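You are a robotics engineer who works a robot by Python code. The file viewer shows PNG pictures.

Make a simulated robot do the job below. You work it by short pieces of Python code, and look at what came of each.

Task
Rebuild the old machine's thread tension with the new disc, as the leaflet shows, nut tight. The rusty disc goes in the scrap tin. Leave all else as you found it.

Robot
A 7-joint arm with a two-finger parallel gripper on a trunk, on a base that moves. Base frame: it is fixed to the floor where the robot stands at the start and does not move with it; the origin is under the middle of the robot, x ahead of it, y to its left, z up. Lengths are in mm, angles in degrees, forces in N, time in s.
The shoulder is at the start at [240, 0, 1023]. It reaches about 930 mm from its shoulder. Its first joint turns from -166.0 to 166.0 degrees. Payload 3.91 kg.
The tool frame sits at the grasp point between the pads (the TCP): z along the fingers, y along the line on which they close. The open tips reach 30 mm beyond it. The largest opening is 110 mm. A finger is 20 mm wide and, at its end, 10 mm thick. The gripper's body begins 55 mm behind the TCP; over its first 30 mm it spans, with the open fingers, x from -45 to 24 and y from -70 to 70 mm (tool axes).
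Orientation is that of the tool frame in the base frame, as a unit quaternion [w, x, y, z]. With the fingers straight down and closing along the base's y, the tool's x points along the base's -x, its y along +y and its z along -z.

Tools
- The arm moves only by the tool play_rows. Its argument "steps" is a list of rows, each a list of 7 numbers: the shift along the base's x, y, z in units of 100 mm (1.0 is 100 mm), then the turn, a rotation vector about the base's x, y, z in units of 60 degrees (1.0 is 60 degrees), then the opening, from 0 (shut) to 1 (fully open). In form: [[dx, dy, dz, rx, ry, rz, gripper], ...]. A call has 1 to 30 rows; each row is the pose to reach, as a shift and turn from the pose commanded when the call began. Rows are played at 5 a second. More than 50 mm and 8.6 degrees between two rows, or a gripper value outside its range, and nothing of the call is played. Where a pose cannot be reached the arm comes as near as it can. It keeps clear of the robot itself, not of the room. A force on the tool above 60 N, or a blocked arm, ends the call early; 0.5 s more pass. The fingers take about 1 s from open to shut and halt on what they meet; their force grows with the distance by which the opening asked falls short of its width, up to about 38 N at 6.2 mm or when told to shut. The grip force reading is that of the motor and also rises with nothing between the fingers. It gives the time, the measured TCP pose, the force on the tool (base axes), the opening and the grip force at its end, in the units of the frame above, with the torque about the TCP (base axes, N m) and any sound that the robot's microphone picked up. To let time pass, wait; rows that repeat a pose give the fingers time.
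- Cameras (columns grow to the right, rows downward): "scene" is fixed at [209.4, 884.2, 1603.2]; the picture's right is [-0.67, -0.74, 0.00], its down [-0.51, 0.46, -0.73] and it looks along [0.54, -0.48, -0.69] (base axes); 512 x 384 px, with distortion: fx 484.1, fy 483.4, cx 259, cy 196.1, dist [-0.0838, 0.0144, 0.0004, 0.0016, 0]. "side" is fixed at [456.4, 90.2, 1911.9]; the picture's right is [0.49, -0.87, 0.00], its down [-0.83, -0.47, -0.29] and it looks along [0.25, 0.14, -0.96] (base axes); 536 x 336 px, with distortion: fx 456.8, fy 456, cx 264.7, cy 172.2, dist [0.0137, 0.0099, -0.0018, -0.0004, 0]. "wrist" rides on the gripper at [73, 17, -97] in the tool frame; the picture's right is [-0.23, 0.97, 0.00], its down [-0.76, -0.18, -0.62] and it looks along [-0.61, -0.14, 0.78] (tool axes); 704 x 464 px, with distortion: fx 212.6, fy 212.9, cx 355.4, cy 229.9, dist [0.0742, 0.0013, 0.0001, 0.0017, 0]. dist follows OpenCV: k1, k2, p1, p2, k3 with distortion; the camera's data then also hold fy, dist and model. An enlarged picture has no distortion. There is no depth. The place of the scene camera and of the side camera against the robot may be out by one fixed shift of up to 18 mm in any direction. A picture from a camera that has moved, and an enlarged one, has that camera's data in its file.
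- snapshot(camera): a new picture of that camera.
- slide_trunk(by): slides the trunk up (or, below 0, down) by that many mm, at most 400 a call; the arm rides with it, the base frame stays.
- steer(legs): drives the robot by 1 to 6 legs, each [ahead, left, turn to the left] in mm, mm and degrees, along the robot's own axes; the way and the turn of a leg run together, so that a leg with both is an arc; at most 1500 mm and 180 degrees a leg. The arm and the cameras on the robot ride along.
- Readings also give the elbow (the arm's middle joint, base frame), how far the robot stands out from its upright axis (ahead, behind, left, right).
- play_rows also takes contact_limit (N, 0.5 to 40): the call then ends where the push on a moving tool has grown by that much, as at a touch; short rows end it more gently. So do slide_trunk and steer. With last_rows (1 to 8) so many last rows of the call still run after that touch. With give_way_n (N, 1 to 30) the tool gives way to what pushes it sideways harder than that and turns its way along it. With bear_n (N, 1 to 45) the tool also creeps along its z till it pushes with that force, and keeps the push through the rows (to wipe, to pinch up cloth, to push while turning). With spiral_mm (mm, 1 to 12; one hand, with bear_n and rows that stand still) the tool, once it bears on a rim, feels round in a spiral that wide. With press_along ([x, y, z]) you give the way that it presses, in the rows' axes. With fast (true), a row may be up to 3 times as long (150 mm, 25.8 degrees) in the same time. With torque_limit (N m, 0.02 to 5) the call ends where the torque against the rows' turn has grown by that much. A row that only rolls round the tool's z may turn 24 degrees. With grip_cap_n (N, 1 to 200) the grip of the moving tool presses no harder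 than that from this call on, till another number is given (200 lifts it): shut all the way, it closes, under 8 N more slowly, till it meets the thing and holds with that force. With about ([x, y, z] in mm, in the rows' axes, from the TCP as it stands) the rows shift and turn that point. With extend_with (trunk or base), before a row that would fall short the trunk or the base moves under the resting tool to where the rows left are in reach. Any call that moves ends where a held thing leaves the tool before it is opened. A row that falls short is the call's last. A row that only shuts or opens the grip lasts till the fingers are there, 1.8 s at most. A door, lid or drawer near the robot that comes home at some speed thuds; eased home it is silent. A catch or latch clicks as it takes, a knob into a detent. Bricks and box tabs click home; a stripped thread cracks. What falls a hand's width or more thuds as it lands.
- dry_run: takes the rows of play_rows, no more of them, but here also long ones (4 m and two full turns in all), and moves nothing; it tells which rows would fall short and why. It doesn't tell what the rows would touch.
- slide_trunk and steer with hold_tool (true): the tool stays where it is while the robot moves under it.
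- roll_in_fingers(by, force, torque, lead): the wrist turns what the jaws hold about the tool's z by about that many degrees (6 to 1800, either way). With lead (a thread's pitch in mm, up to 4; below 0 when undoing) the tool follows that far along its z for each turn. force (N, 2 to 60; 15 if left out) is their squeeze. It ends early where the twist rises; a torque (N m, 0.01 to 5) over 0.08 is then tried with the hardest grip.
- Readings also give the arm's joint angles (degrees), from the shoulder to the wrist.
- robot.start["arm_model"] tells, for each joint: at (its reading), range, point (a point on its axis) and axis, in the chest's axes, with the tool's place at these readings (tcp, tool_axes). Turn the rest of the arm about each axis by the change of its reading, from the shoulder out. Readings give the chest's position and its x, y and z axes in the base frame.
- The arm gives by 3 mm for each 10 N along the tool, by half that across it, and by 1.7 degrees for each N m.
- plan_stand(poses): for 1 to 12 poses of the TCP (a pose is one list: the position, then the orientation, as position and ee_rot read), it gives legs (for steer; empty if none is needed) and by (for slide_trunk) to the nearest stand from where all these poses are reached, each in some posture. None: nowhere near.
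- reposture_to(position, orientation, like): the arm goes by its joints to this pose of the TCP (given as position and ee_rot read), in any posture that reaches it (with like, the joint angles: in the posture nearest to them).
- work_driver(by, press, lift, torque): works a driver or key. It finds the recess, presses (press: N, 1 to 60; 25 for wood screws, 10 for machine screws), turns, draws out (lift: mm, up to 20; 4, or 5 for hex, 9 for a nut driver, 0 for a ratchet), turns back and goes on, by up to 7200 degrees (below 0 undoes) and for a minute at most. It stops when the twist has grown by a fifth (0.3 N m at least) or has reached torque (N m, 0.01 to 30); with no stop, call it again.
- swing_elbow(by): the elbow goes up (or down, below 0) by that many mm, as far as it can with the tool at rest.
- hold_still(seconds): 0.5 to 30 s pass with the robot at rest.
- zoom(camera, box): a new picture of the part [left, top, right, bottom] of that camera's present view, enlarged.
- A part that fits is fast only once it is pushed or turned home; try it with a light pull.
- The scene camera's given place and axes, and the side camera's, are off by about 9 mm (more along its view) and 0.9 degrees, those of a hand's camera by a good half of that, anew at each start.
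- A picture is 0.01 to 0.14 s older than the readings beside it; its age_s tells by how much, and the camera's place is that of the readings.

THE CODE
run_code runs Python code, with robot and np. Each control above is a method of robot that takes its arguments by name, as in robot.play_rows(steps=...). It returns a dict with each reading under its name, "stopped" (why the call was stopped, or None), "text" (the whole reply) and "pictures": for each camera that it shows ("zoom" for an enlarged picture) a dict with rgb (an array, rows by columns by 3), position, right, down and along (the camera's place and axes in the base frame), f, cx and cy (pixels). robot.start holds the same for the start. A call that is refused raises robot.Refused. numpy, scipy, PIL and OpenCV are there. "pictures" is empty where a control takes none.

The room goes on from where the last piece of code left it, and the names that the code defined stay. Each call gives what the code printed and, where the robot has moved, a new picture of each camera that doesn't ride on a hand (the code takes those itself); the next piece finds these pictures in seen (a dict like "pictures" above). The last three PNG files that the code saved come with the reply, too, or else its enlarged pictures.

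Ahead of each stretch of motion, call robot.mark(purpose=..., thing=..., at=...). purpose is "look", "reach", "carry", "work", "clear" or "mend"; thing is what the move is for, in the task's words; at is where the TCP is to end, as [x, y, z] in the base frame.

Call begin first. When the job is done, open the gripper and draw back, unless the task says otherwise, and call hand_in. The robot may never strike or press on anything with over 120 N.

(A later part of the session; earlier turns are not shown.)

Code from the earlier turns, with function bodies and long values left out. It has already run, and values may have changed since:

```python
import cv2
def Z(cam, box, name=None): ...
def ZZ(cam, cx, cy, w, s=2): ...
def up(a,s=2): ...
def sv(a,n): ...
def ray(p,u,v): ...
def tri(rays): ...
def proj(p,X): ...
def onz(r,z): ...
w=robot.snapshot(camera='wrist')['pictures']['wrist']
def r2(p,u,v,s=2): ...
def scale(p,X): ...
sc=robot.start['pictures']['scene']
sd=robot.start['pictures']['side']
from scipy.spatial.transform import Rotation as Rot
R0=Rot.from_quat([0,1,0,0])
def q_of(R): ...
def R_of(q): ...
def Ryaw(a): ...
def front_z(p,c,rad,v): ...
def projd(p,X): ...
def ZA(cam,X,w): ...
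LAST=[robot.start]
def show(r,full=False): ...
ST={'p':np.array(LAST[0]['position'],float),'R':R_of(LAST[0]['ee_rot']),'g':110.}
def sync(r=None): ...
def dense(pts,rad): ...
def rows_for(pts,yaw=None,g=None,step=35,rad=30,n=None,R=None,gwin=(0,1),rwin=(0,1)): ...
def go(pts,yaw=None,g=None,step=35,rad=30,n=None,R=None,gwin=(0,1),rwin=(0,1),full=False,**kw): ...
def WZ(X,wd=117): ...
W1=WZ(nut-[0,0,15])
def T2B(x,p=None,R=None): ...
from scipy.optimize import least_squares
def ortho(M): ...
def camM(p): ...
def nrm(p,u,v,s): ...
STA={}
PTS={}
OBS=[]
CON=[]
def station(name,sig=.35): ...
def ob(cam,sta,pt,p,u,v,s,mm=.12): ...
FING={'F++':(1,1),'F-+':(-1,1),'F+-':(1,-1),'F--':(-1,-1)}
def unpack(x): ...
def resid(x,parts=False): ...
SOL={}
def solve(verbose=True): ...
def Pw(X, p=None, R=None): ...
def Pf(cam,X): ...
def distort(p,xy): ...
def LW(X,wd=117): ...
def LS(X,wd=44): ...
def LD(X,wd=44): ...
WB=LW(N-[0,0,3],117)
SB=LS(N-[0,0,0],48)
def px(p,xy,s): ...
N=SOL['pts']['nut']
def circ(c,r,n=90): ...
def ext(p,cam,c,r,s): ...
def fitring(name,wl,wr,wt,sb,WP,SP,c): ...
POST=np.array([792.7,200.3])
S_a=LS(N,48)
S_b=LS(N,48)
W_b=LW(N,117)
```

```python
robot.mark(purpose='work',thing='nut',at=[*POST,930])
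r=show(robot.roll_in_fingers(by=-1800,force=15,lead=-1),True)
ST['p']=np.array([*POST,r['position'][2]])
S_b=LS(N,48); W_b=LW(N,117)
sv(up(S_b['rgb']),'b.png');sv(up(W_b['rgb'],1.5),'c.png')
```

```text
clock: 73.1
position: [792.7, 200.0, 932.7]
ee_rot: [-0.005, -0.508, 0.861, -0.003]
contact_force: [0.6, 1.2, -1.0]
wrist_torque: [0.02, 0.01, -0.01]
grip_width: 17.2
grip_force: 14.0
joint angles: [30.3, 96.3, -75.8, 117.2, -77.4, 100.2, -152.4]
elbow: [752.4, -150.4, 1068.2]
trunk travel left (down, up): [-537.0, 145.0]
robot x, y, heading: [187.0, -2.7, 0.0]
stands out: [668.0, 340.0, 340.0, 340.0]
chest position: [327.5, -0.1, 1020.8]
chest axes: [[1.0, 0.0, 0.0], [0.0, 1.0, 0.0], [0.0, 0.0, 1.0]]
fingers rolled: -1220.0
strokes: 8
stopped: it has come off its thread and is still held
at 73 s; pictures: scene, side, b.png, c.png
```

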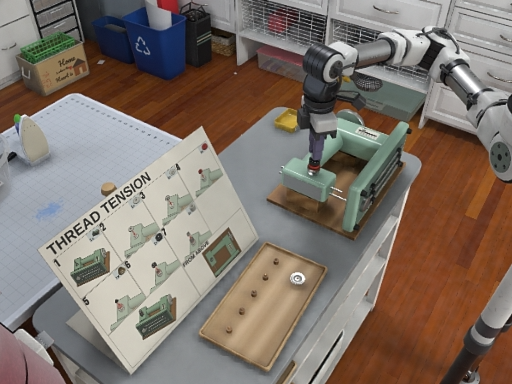

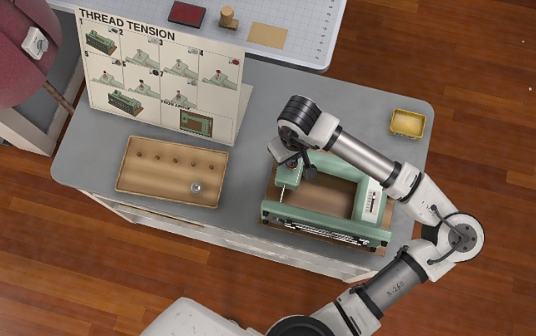

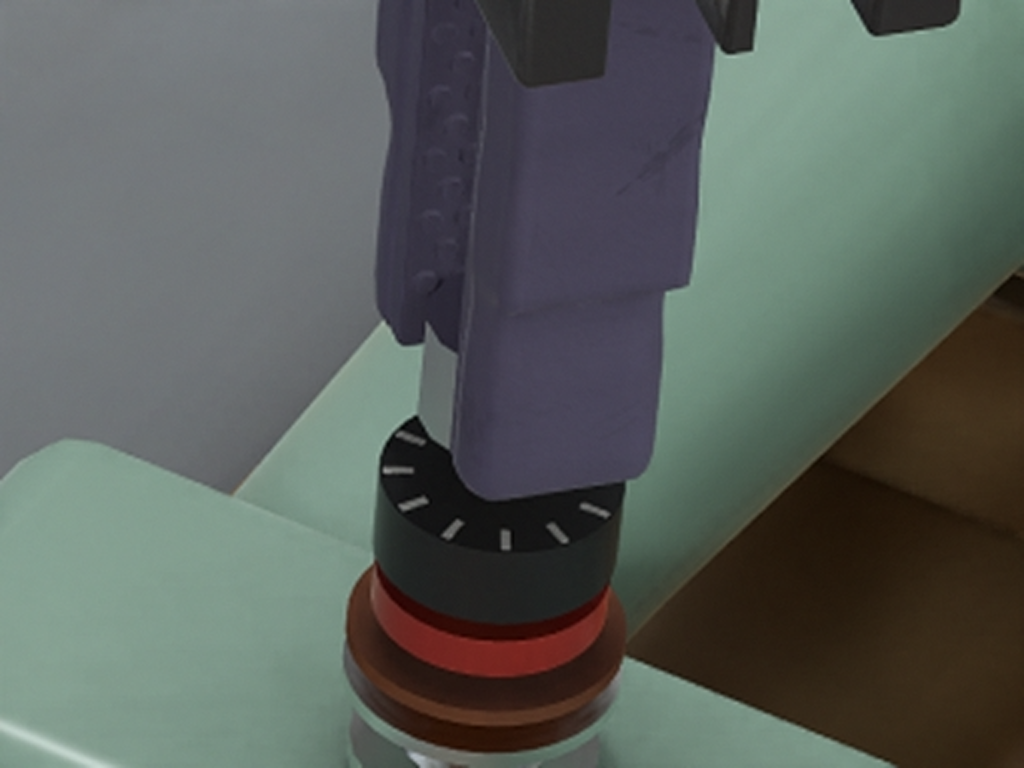

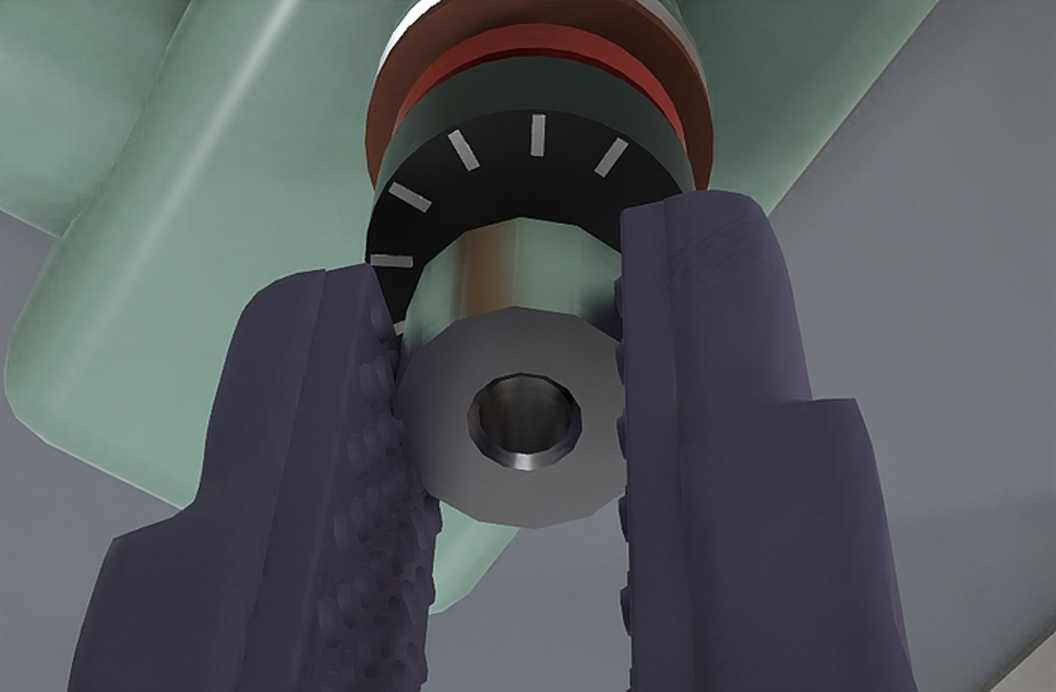

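```python
e=(R_of(r['ee_rot'])*R0.inv()).as_euler('ZYX',degrees=True);print(e)
W_nut_off=W_b
ST['R']=Ryaw(e[0]); ST['g']=0.
p3=SOL['pts']['p3']
robot.mark(purpose='carry',thing='nut',at=[p3[0],p3[1],788])
r=go([[*POST,985],[p3[0],p3[1],940],[p3[0],p3[1],845]],yaw=-80,rad=[35,70],step=32,rwin=(0.04,0.97),grip_cap_n=15,full=True)
station('C',sig=1.)
WC=LW(p3+[0,0,8],117); SC=LS(p3+[0,0,30],60)
sv(up(WC['rgb'],1.5),'a.png');sv(up(SC['rgb']),'b.png')
```

```text
[61.08  0.67 -0.  ]
clock: 79.1
position: [662.4, 537.8, 845.7]
ee_rot: [-0.003, 0.641, 0.767, 0.002]
contact_force: [0.2, 0.4, -0.3]
wrist_torque: [0.04, 0.04, -0.02]
grip_width: 17.2
grip_force: 14.2
joint angles: [-25.7, 103.9, -101.8, 83.0, -74.6, 79.8, 5.8]
elbow: [727.6, 186.3, 1102.8]
joints allow a turn about the tool's z of: [170.0, -180.0]
trunk travel left (down, up): [-537.0, 145.0]
robot x, y, heading: [187.0, -2.7, 0.0]
stands out: [613.0, 340.0, 638.0, 340.0]
chest position: [327.5, -0.1, 1020.7]
chest axes: [[1.0, 0.0, 0.0], [0.0, 1.0, 0.0], [0.0, 0.0, 1.0]]
   cmd [662.26 537.4  845.  ] meas-cmd [0.14 0.4  0.7 ]
at 79 s; pictures: scene, side, a.png, b.png
```

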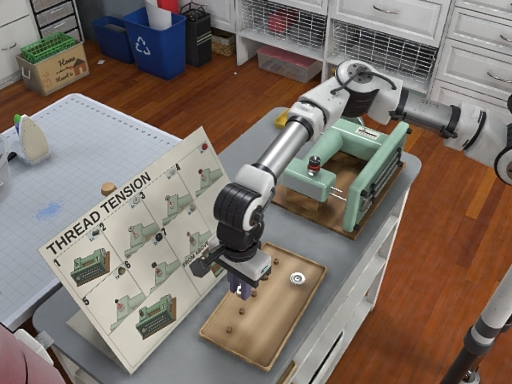

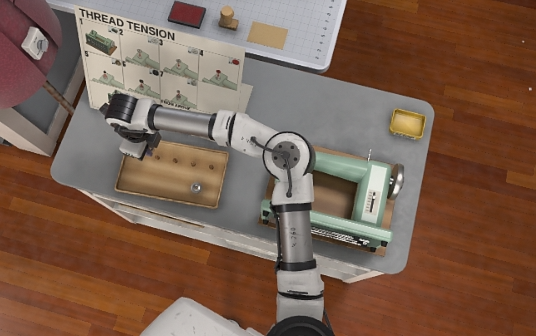

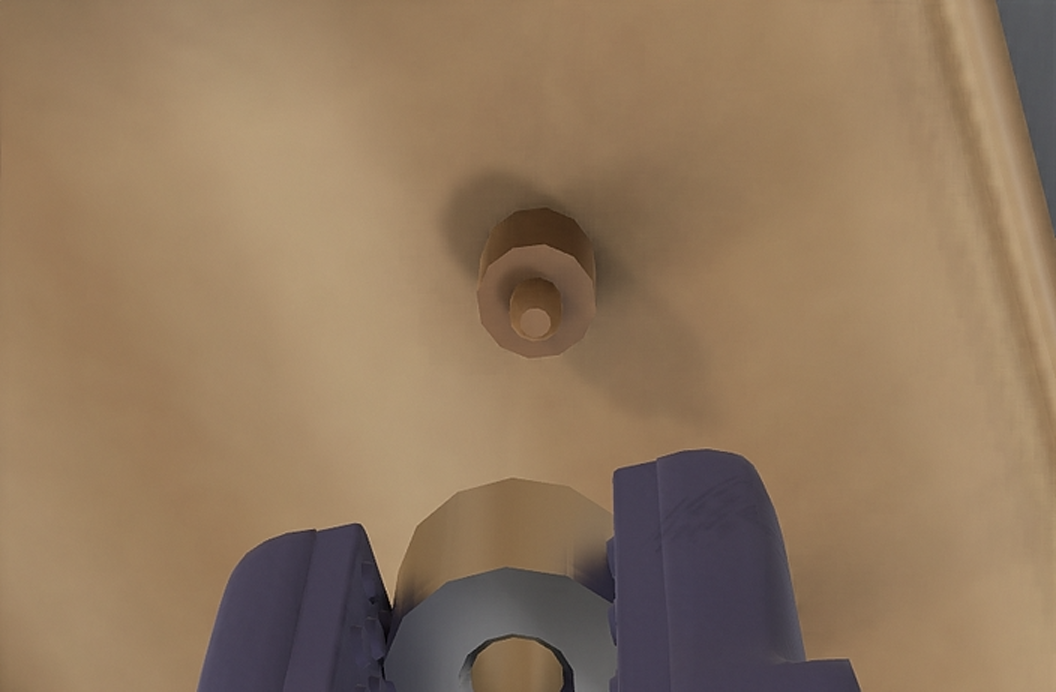

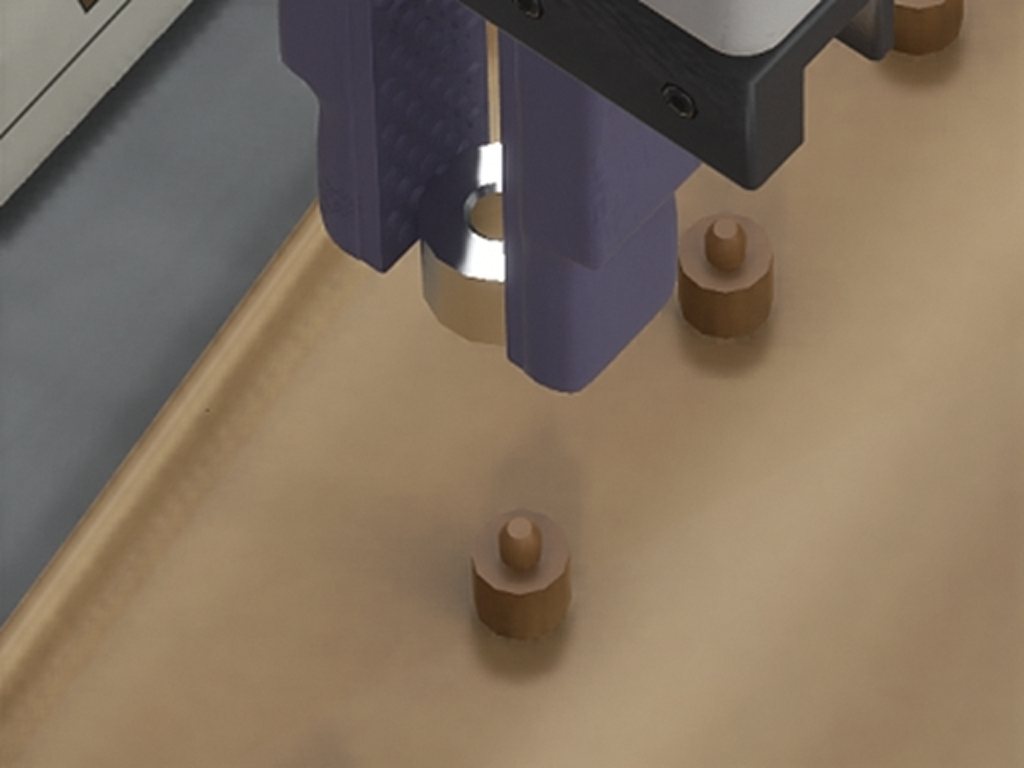

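```python
def resid(x,parts=False):
    cams,fg,sta,pts=unpack(x)
    sig=[5]*3+[.55]*3+[5]*3+[.55]*3+[3]*3+[.3]*3+[9]*3+[.5,.7]
    for s in STA.values(): sig+=[s['sig']]*3+[s.get('rsig',.08)]*3
    sig+=[100]*3*len(PTS); out=[]
    for cam,st,pt,uv,mm in OBS:
        if pt in FING:
            a,b=FING[pt]; X=sta[st][0]+sta[st][1]@np.array([a*(10+fg[0]),b*(STA[st]['g']/2+fg[1]),30])
        elif pt.startswith('T_'): X=sta[st][0]+sta[st][1]@pts[pt]
        else: X=pts[pt]
        o,M=cams[cam]
        if cam=='wrist': o=sta[st][0]+sta[st][1]@o; M=sta[st][1]@M
        c=M.T@(X-o); out.append((c[:2]/c[2]-uv)*c[2]/mm)
    con=[np.atleast_1d(f(pts)) for f in CON]
    if parts: return out,con
    return np.concatenate([x/np.array(sig)]+out+con)
def where(pt):
    if pt in FING:
        a,b=FING[pt];fg=SOL['fg']; return T2B([a*(10+fg[0]),b*(LAST[0]['grip_width']/2+fg[1]),30])
    X=SOL['pts'].get(pt,PTS[pt]); return T2B(X) if pt.startswith('T_') else X
PAT=[]
def patches(lst,name='a.png',half=7.5,cols=4):
    # each tile: 300 px = 15 mm (20 px per mm), centred on the predicted place
    PAT.clear(); tiles=[]
    for cam,pt in lst:
        X=where(pt)
        if cam=='wrist':
            p=LW(X,100); xy=Pw(X); o,M=SOL['cams']['wrist']; Rm=ST['R'].as_matrix(); z=((Rm@M).T@(X-ST['p']-Rm@o))[2]
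        else:
            p=(LS if cam=='scene' else LD)(X,40); xy=Pf(cam,X); o,M=SOL['cams'][cam]; z=(M.T@(X-o))[2]
        c=px(p,xy,1); k=p['f']/z*half/150
        t=cv2.warpAffine(p['rgb'],np.array([[k,0,c[0]-150*k],[0,k,c[1]-150*k]]),(300,300),flags=cv2.INTER_CUBIC|cv2.WARP_INVERSE_MAP)
        lo,hi=np.percentile(t,[.5,99.5]); t=np.clip((t-lo)/(hi-lo+1e-6)*235+10,0,255).astype(np.uint8)
        cv2.drawMarker(t,(150,150),(0,255,255),cv2.MARKER_CROSS,10,1); cv2.putText(t,cam+' '+pt,(4,16),0,.5,(255,255,0),1)
        tiles.append(t); PAT.append((cam,pt,xy,half/150/z))
    while len(tiles)%cols: tiles.append(np.zeros_like(tiles[0]))
    sv(np.vstack([np.hstack(tiles[i:i+cols]) for i in range(0,len(tiles),cols)]),name)
def take(st,uvs,mm=.12):
    for (cam,pt,xy,k),uv in zip(PAT,uvs):
        if uv is None: continue
        OBS.append((cam,st,pt,xy+(np.array(uv)%300-150)*k,mm))
STA['C']['rsig']=.3
PTS['T_nut']=np.array([0,0,20.5])
patches([('wrist','p%d'%i) for i in (4,3,2,1,0,5)]+[('wrist','T_nut'),('wrist','F++'),('wrist','F+-'),('scene','F++'),('scene','F+-'),('scene','T_nut')])
sv(up(LW(SOL['pts']['p5'],60)['rgb'],1.5),'b.png')
sv(up(LS(N-[0,0,15],40)['rgb']),'c.png')
```

```text
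at 79 s; pictures: a.png, b.png, c.png
```

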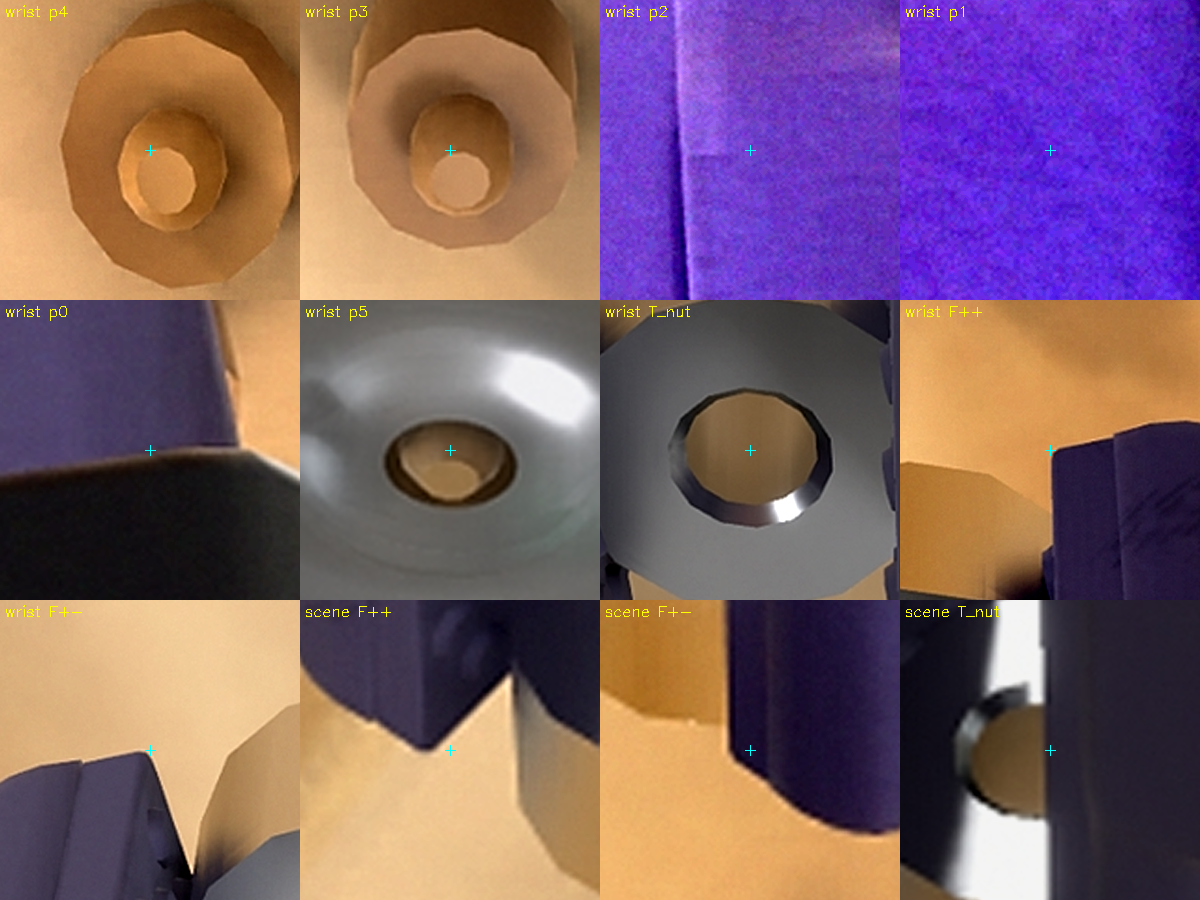

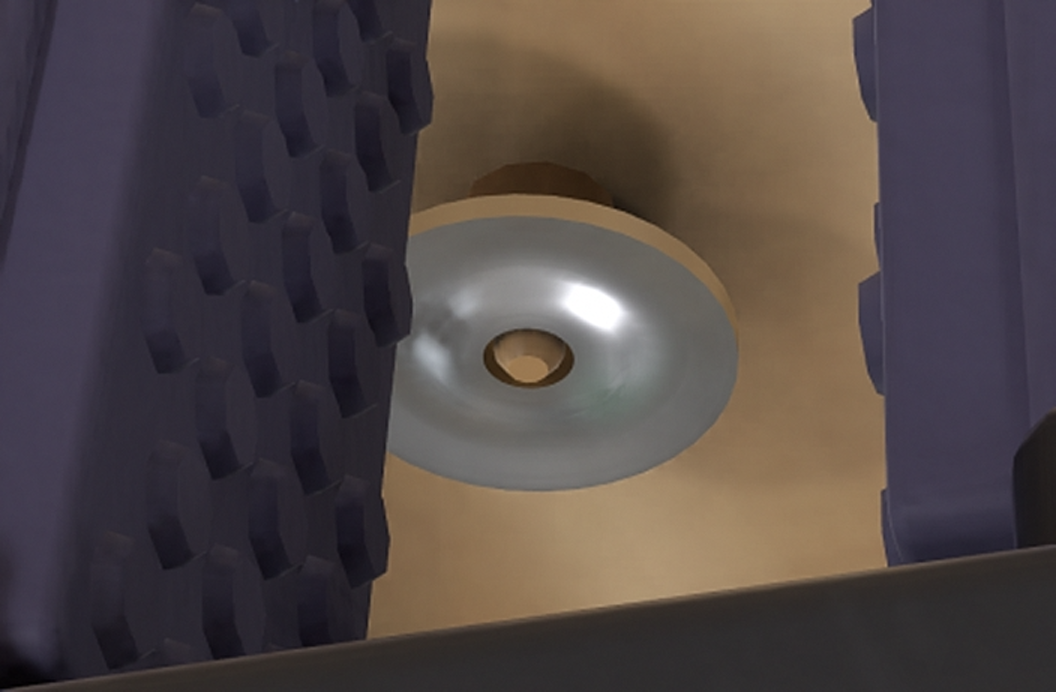

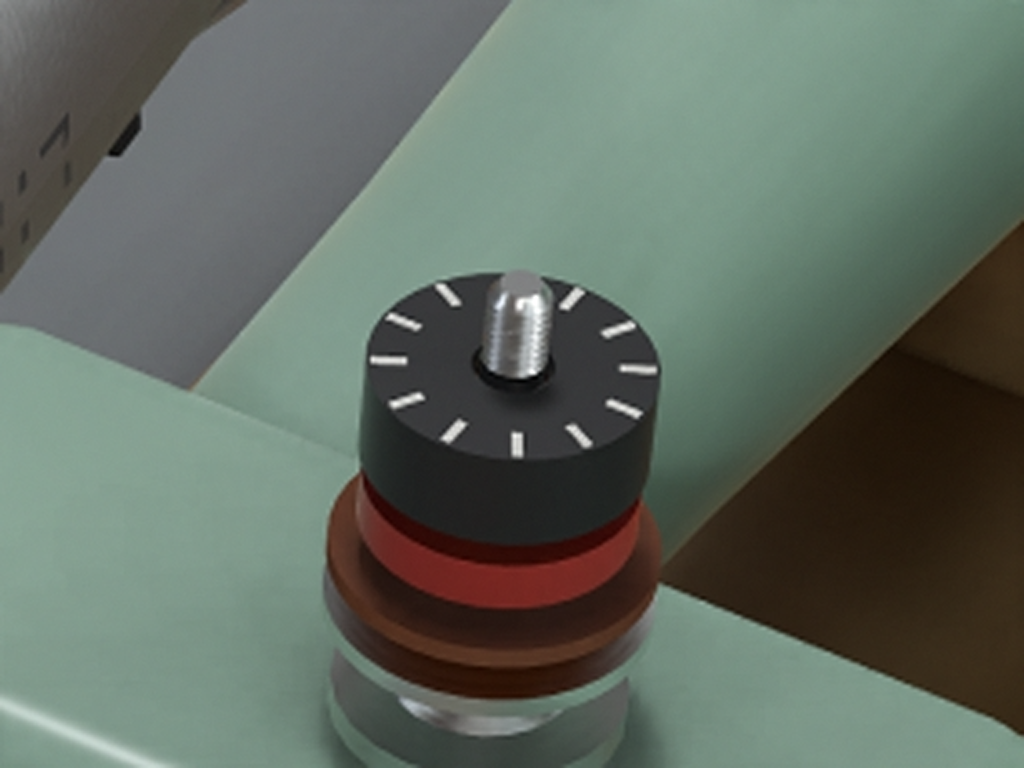

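```python
take('C',[(166,180),(461,180),None,None,None,(452,479),(750.5,457),(1051,451),(148,751),(427,753),(729,755),(1036,752)])
S_post=LS(N-[0,0,15],40)
PTS['post']=N-[0,0,3.5]; ob('scene',None,'post',S_post,521,283,2)
ob('wrist','B','post',WB,525,356.5,1.5); ob('wrist','A','post',W1,624,416.5,1.5)
CON.append(lambda P:(P['post'][:2]-P['nut'][:2])/.1)
solve()
```

```text
cost 23.3 cams [ 2.94 -1.46 -5.43  0.08  0.05  0.31  0.4   0.22  7.06  0.19  0.2   0.07  0.45  4.28  3.97  0.11  0.05 -0.01 10.82 -4.01  5.27 -0.46  0.65]
 sta A [-0.1  -0.51  0.06 -0.02  0.01 -0.01]
 sta B [ 0.07  0.41 -0.13  0.02  0.    0.  ]
 sta C [0.09 0.83 0.51 0.28 0.24 0.16]
 pt nut [792.75 200.67 902.95] +- [0.28 0.32 0.34]
 pt p0 [711.1  395.3  760.02] +- [0.61 0.6  0.78]
 pt p1 [694.73 442.63 760.05] +- [0.65 0.67 0.79]
 pt p2 [678.32 489.72 760.05] +- [0.72 0.76 0.79]
 pt p3 [662.25 536.96 760.08] +- [0.79 0.84 0.8 ]
 pt p4 [646.2  583.95 759.89] +- [0.87 0.95 0.81]
 pt p5 [641.24 397.95 759.95] +- [0.64 0.65 0.78]
 pt T_nut [-0.5  -0.1  20.73] +- [0.22 0.11 0.32]
 pt post [792.76 200.69 899.91] +- [0.29 0.32 0.36]
at 79 s; pictures: 102_zoom.png
```

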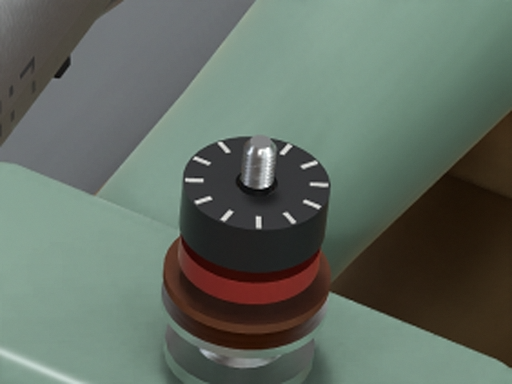

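```python
def adopt(st,rot=True):
    ST['p']=SOL['sta'][st][0].copy()
    if rot: ST['R']=Rot.from_matrix(SOL['sta'][st][1])
def over(pt,held,yaw=-80): 
    h=SOL['pts'][held] if isinstance(held,str) else np.array(held,float)
    return (SOL['pts'][pt]-Ryaw(yaw).apply([h[0],h[1],0]))[:2]
adopt('C')
xy=over('p3','T_nut')
robot.mark(purpose='carry',thing='nut',at=[*xy,788])
r=go([[*xy,820],[*xy,797]],yaw=-80,step=18)
patches([('scene','F++'),('scene','F+-'),('wrist','p4'),('scene','T_nut')])
sv(up(LS(SOL['pts']['p3']+[0,0,5],40)['rgb']),'b.png')
r=go([[*xy,787.6]],n=5,contact_limit=3)
sv(up(LS(SOL['pts']['p3']+[0,0,5],40)['rgb']),'c.png')
```

```text
t 80.4 pos [664.0, 537.4, 797.2] yaw/pitch/roll [-80.18   0.48   0.04] F [-0.6, -0.1, 0.1] T [-0.05, -0.03, 0.0] w 17.2 gf 14.3 stop None {"joints allow a turn about the tool's z of": [170.0, -180.0]}
   cmd [662.27 537.47 797.  ] meas-cmd [ 1.73 -0.07  0.2 ]
t 81.7 pos [663.0, 535.9, 788.4] yaw/pitch/roll [-80.18   0.65   0.06] F [-0.2, -1.1, -0.3] T [-0.01, 0.0, 0.02] w 17.2 gf 14.1 stop None {"joints allow a turn about the tool's z of": [170.0, -180.0]}
   cmd [662.27 537.47 787.6 ] meas-cmd [ 0.73 -1.57  0.8 ]
at 82 s; pictures: scene, side, a.png, b.png, c.png
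```

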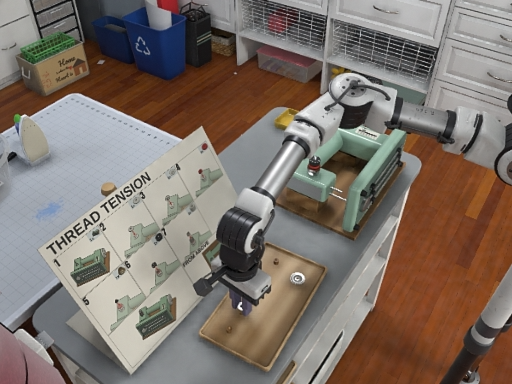

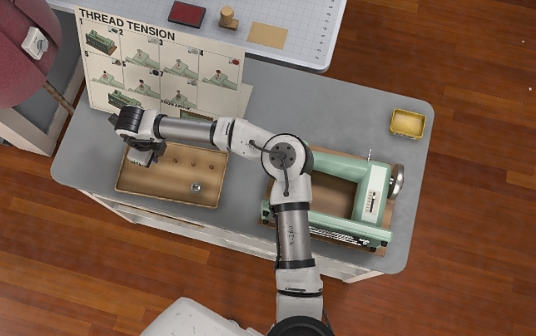

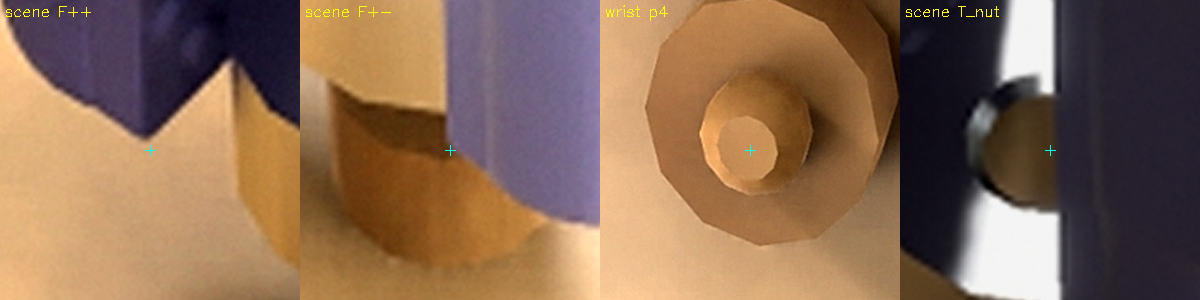

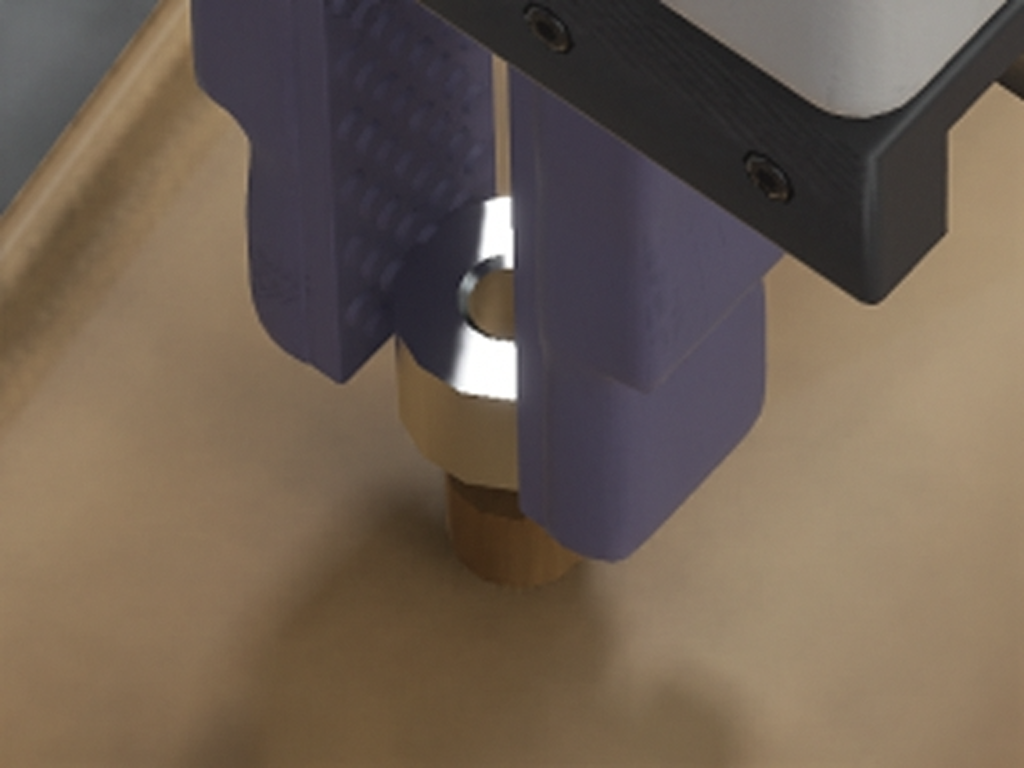

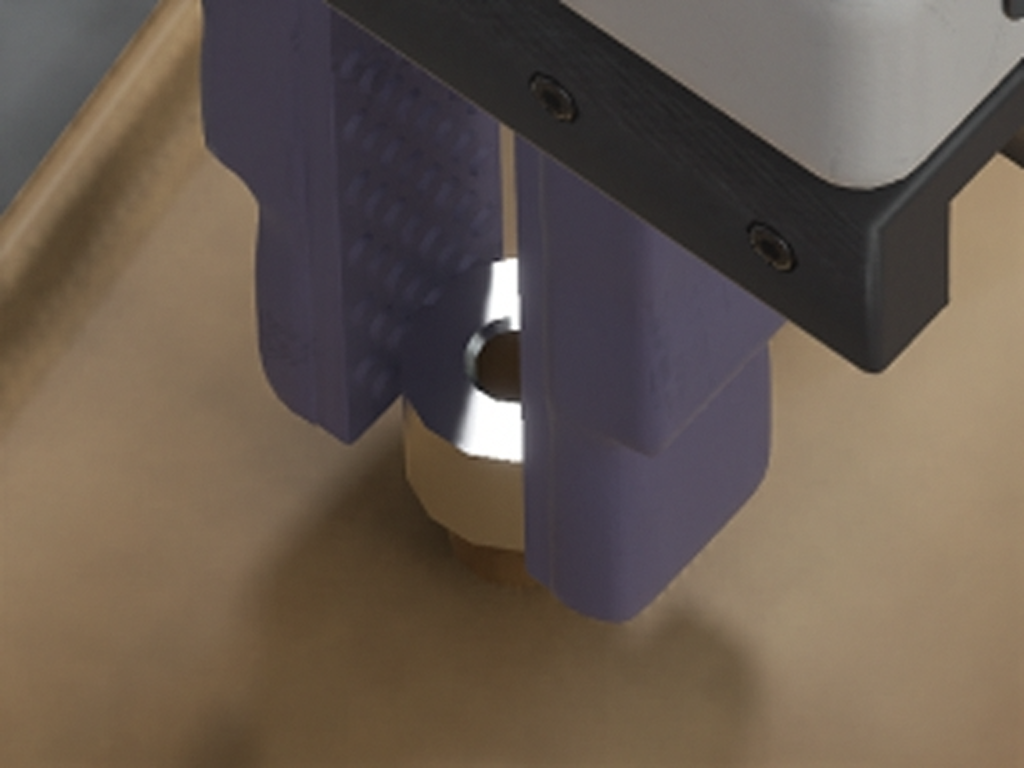

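```python
def grip(g,n=1,**kw):
    r=robot.play_rows(steps=[[0,0,0,0,0,0,g/110]]*n,**kw); ST['g']=float(g); return show(r)
robot.mark(purpose='clear',thing='nut',at=[*xy,830])
grip(30)
sv(up(LS(SOL['pts']['p3']+[0,0,5],40)['rgb']),'c.png')
ST['R']=Rot.from_euler('ZYX',[-80.15,0.5,0.05],degrees=True)*R0
POST=SOL['pts']['post'][:2].copy()
robot.mark(purpose='reach',thing='dial',at=[*POST,912])
r=go([[*xy,940],[*POST,1000],[*POST,940]],yaw=-80,g=37,rad=[70,45],step=40,gwin=(.2,.8))
station('D',sig=.7);STA['D']['rsig']=.15
PTS['nutpeg']=SOL['pts']['p3']+[0,0,7.4]
patches([('wrist','post'),('wrist','F++'),('wrist','F+-'),('scene','F++'),('scene','F+-'),('scene','F-+'),('scene','nutpeg'),('side','nutpeg')])
WD=LW(N-[0,0,15],117);sv(up(WD['rgb'],1.5),'b.png')
```

```text
t 82.4 pos [663.0, 535.9, 788.3] yaw/pitch/roll [-80.18   0.56   0.13] F [-0.1, 0.6, 0.3] T [0.01, -0.01, -0.02] w 30.1 gf 0.0 stop None {'mean force': [-0.33, -0.1, 0.01], "joints allow a turn about the tool's z of": [170.0, -180.0]}
t 86.9 pos [794.1, 199.2, 939.4] yaw/pitch/roll [-79.77   0.25  -0.06] F [-0.5, -0.6, -0.1] T [0.02, 0.0, 0.0] w 35.9 gf 0.0 stop None {"joints allow a turn about the tool's z of": [190.0, -160.0]}
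   cmd [792.76 200.69 940.  ] meas-cmd [ 1.34 -1.49 -0.6 ]
at 87 s; pictures: scene, side, c.png, a.png, b.png
```

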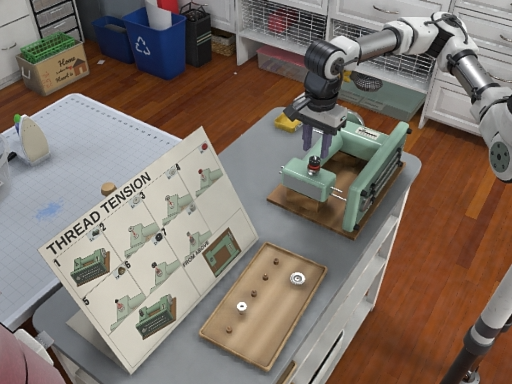

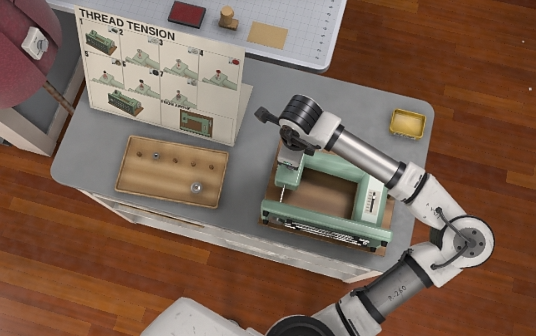

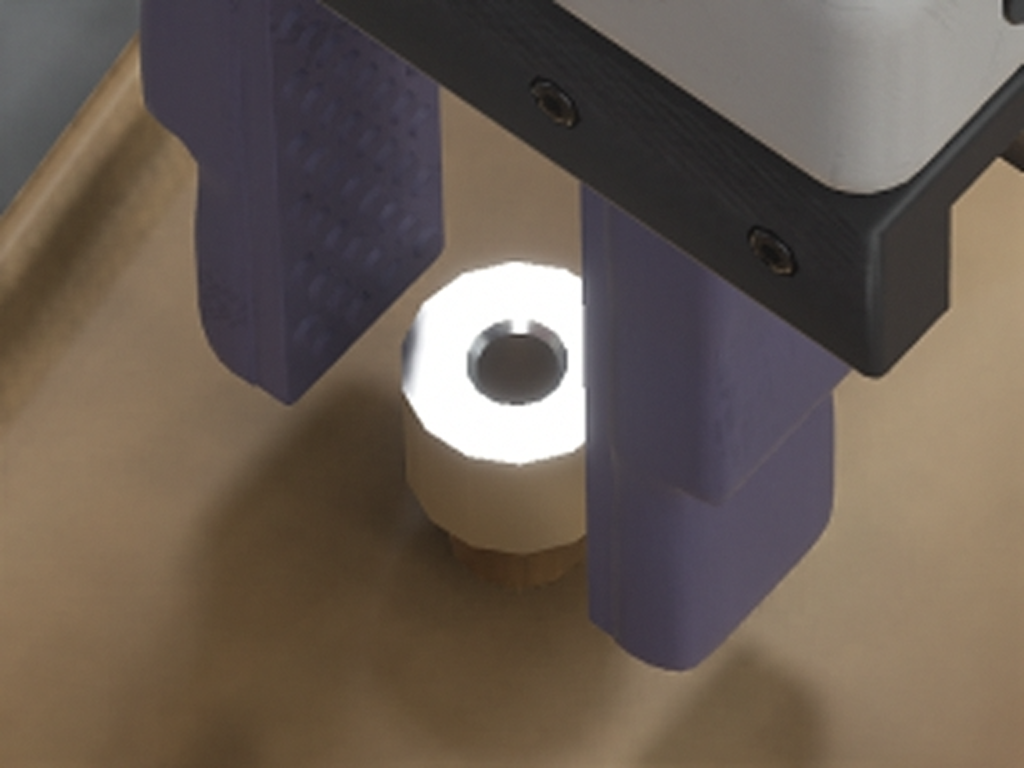

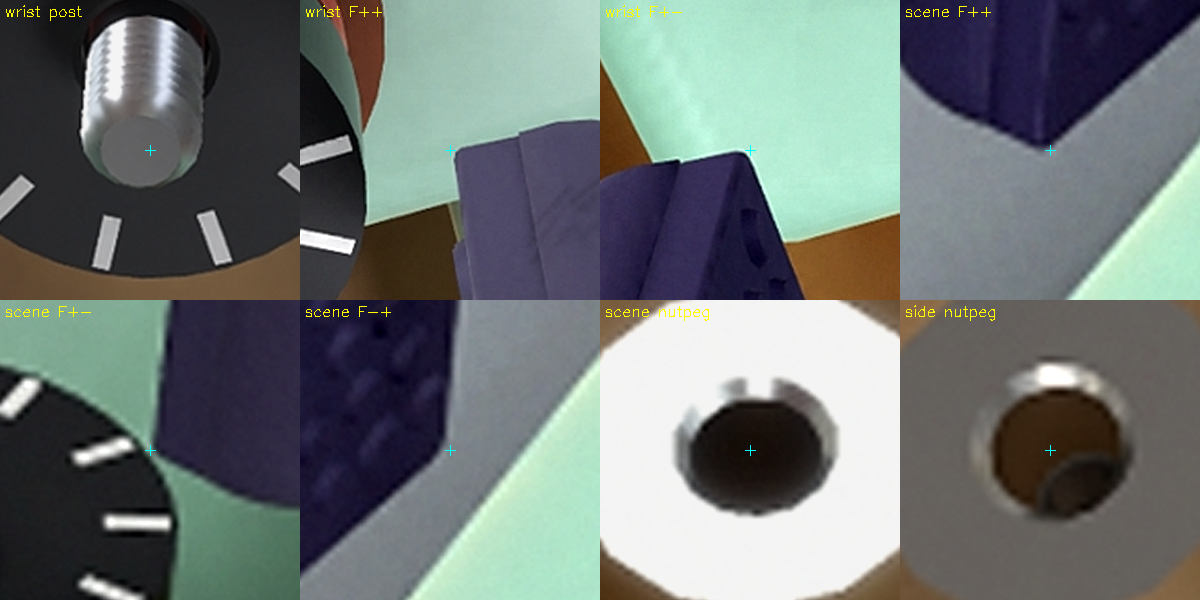

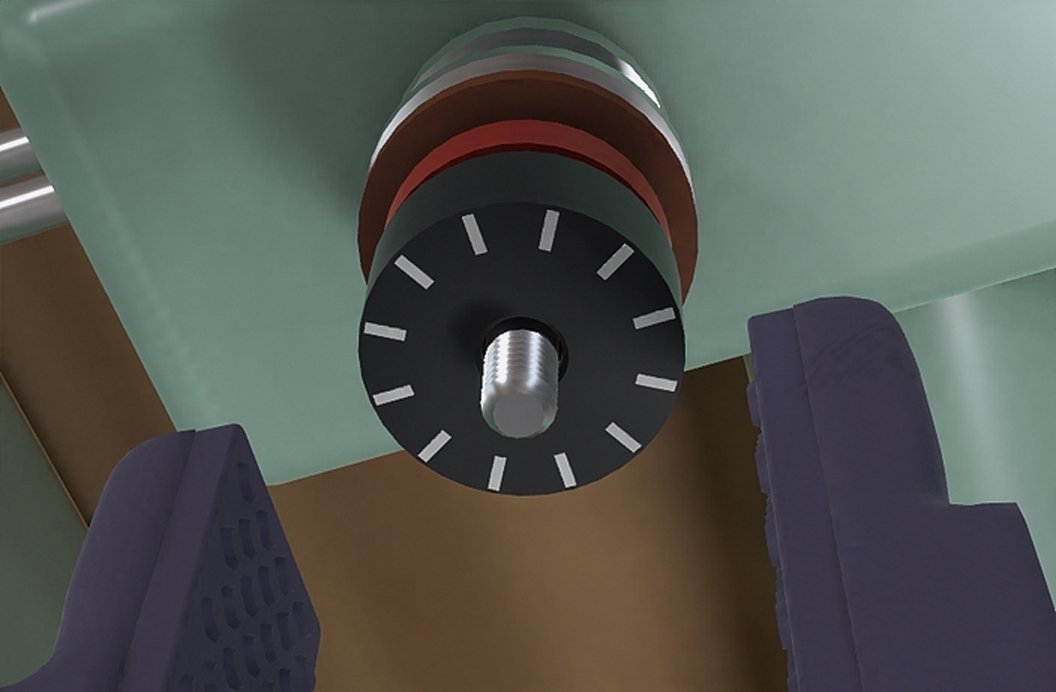

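```python
STA['D']['g']=36.25
take('D',[(140,150),(453,150),(746,151),(1044,151),(154,458),(446,454),(756,445),(1052,441)])
solve(False); print(SOL['sta']['D'][0]-ST['p'],SOL['pts']['post'],SOL['pts']['nutpeg'],SOL['pts']['p3'])
adopt('D',False); POST=SOL['pts']['post'][:2].copy()
r=go([[*POST,912.5]],step=10)
r=grip(0,grip_cap_n=10)
station('E')
PTS['T_dial']=np.array([0,0,22.2])
WE=LW(N-[0,0,15],117);sv(up(WE['rgb'],1.5),'b.png')
SE=LS(N-[0,0,15],40);sv(up(SE['rgb']),'c.png')
patches([('wrist','post'),('wrist','F++'),('wrist','F+-'),('scene','F++'),('scene','F+-'),('wrist','T_dial'),('scene','T_dial')])
```

```text
[ 0.28 -0.33 -0.63] [792.65 200.81 900.05] [662.22 536.68 767.98] [662.15 536.84 760.11]
t 88.2 pos [793.3, 198.5, 912.8] yaw/pitch/roll [-79.77   0.25  -0.06] F [-0.7, 0.6, -0.3] T [-0.03, -0.01, 0.01] w 35.9 gf 0.1 stop None {"joints allow a turn about the tool's z of": [190.0, -160.0]}
   cmd [792.65 200.81 912.5 ] meas-cmd [ 0.65 -2.31  0.3 ]
t 89.6 pos [793.0, 198.8, 912.8] yaw/pitch/roll [-79.86  -0.19   0.31] F [-0.1, 0.4, 0.4] T [0.03, -0.01, 0.0] w 26.5 gf 9.1 stop None {'mean force': [0.24, -0.1, 0.2], "joints allow a turn about the tool's z of": [190.0, -160.0]}
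at 90 s; pictures: scene, side, b.png, c.png, a.png
```

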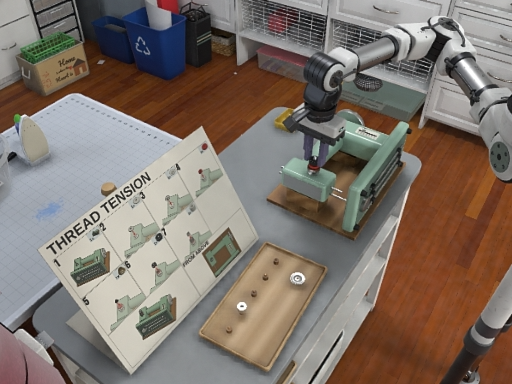

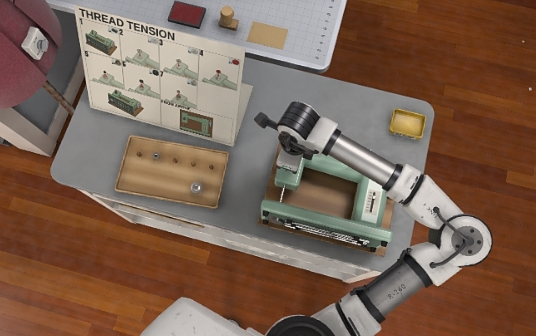

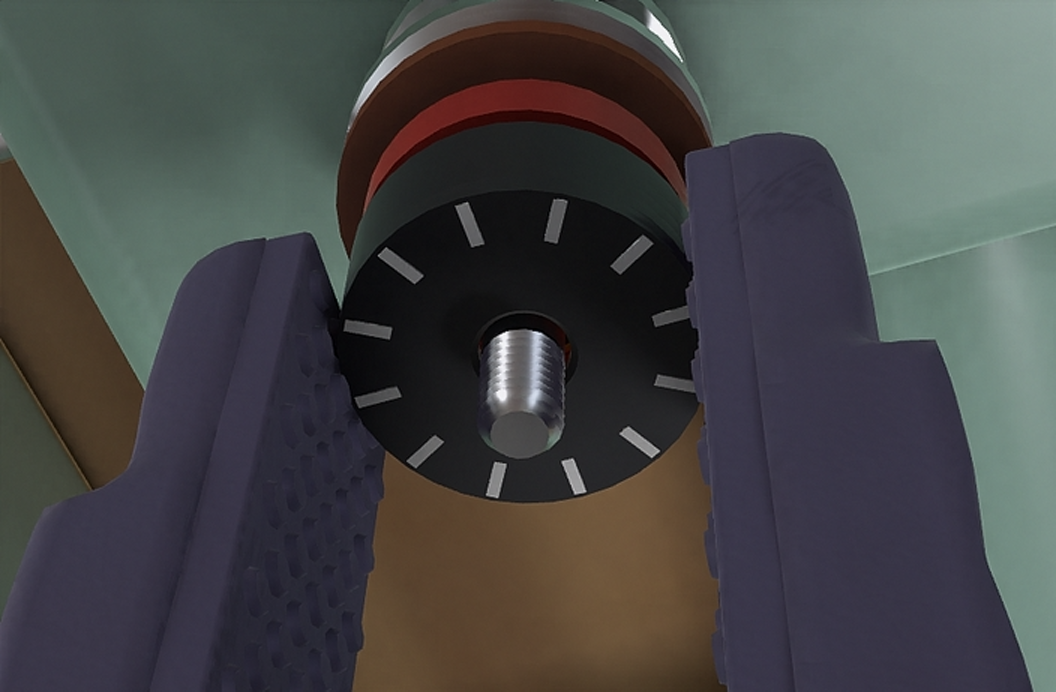

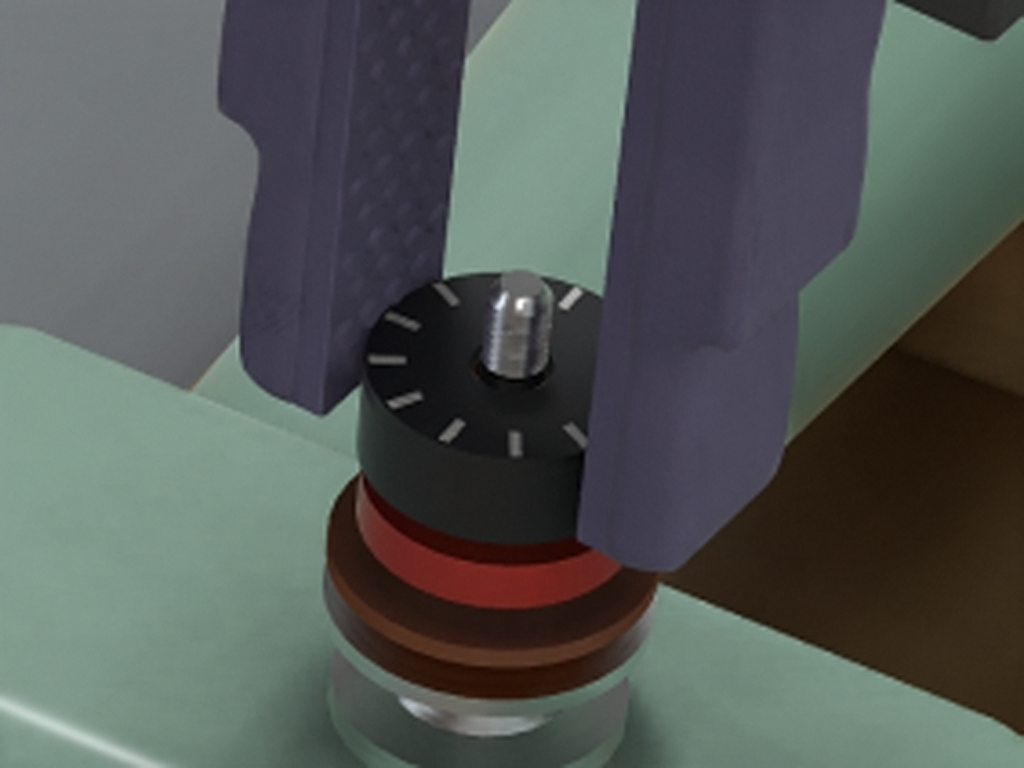

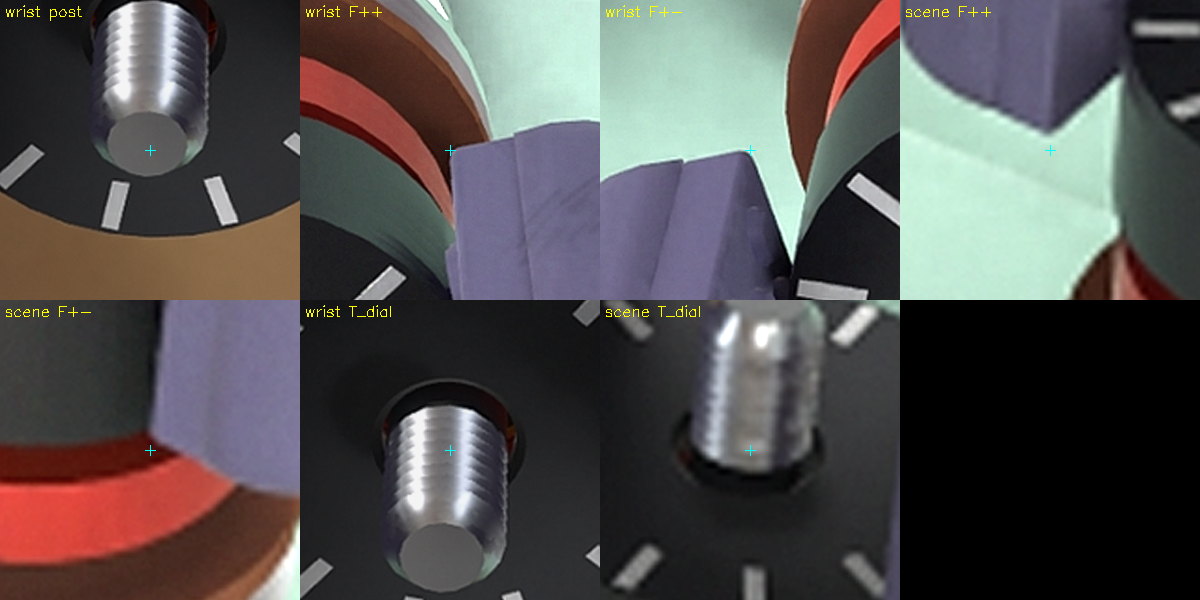

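```python
take('E',[(147,144),(450,150),(746,151),(1049,135),(148,434),(450,443),(748,446)])
solve(False); print(SOL['sta']['E'][0]-ST['p'],SOL['pts']['post'],SOL['pts']['T_dial'])
adopt('E',False)
xy=over('p2','T_dial')
robot.mark(purpose='carry',thing='dial',at=[*xy,780])
r=go([ST['p']+[0,0,38]],step=10)
S_=LS(N-[0,0,8],48);sv(up(S_['rgb']),'c.png')
W_=LW(N-[0,0,15],117);sv(up(W_['rgb'],1.5),'b.png')
```

```text
[ 0.16 -0.06  0.44] [792.62 200.71 899.75] [-0.03 -0.02 22.87]
t 91.3 pos [793.4, 199.5, 951.3] yaw/pitch/roll [-79.86  -0.19   0.31] F [0.0, -0.1, -0.3] T [0.0, -0.01, -0.02] w 26.5 gf 8.6 stop None {"joints allow a turn about the tool's z of": [190.0, -160.0]}
   cmd [792.81 200.74 950.94] meas-cmd [ 0.59 -1.24  0.36]
at 91 s; pictures: scene, side, c.png, b.png
```

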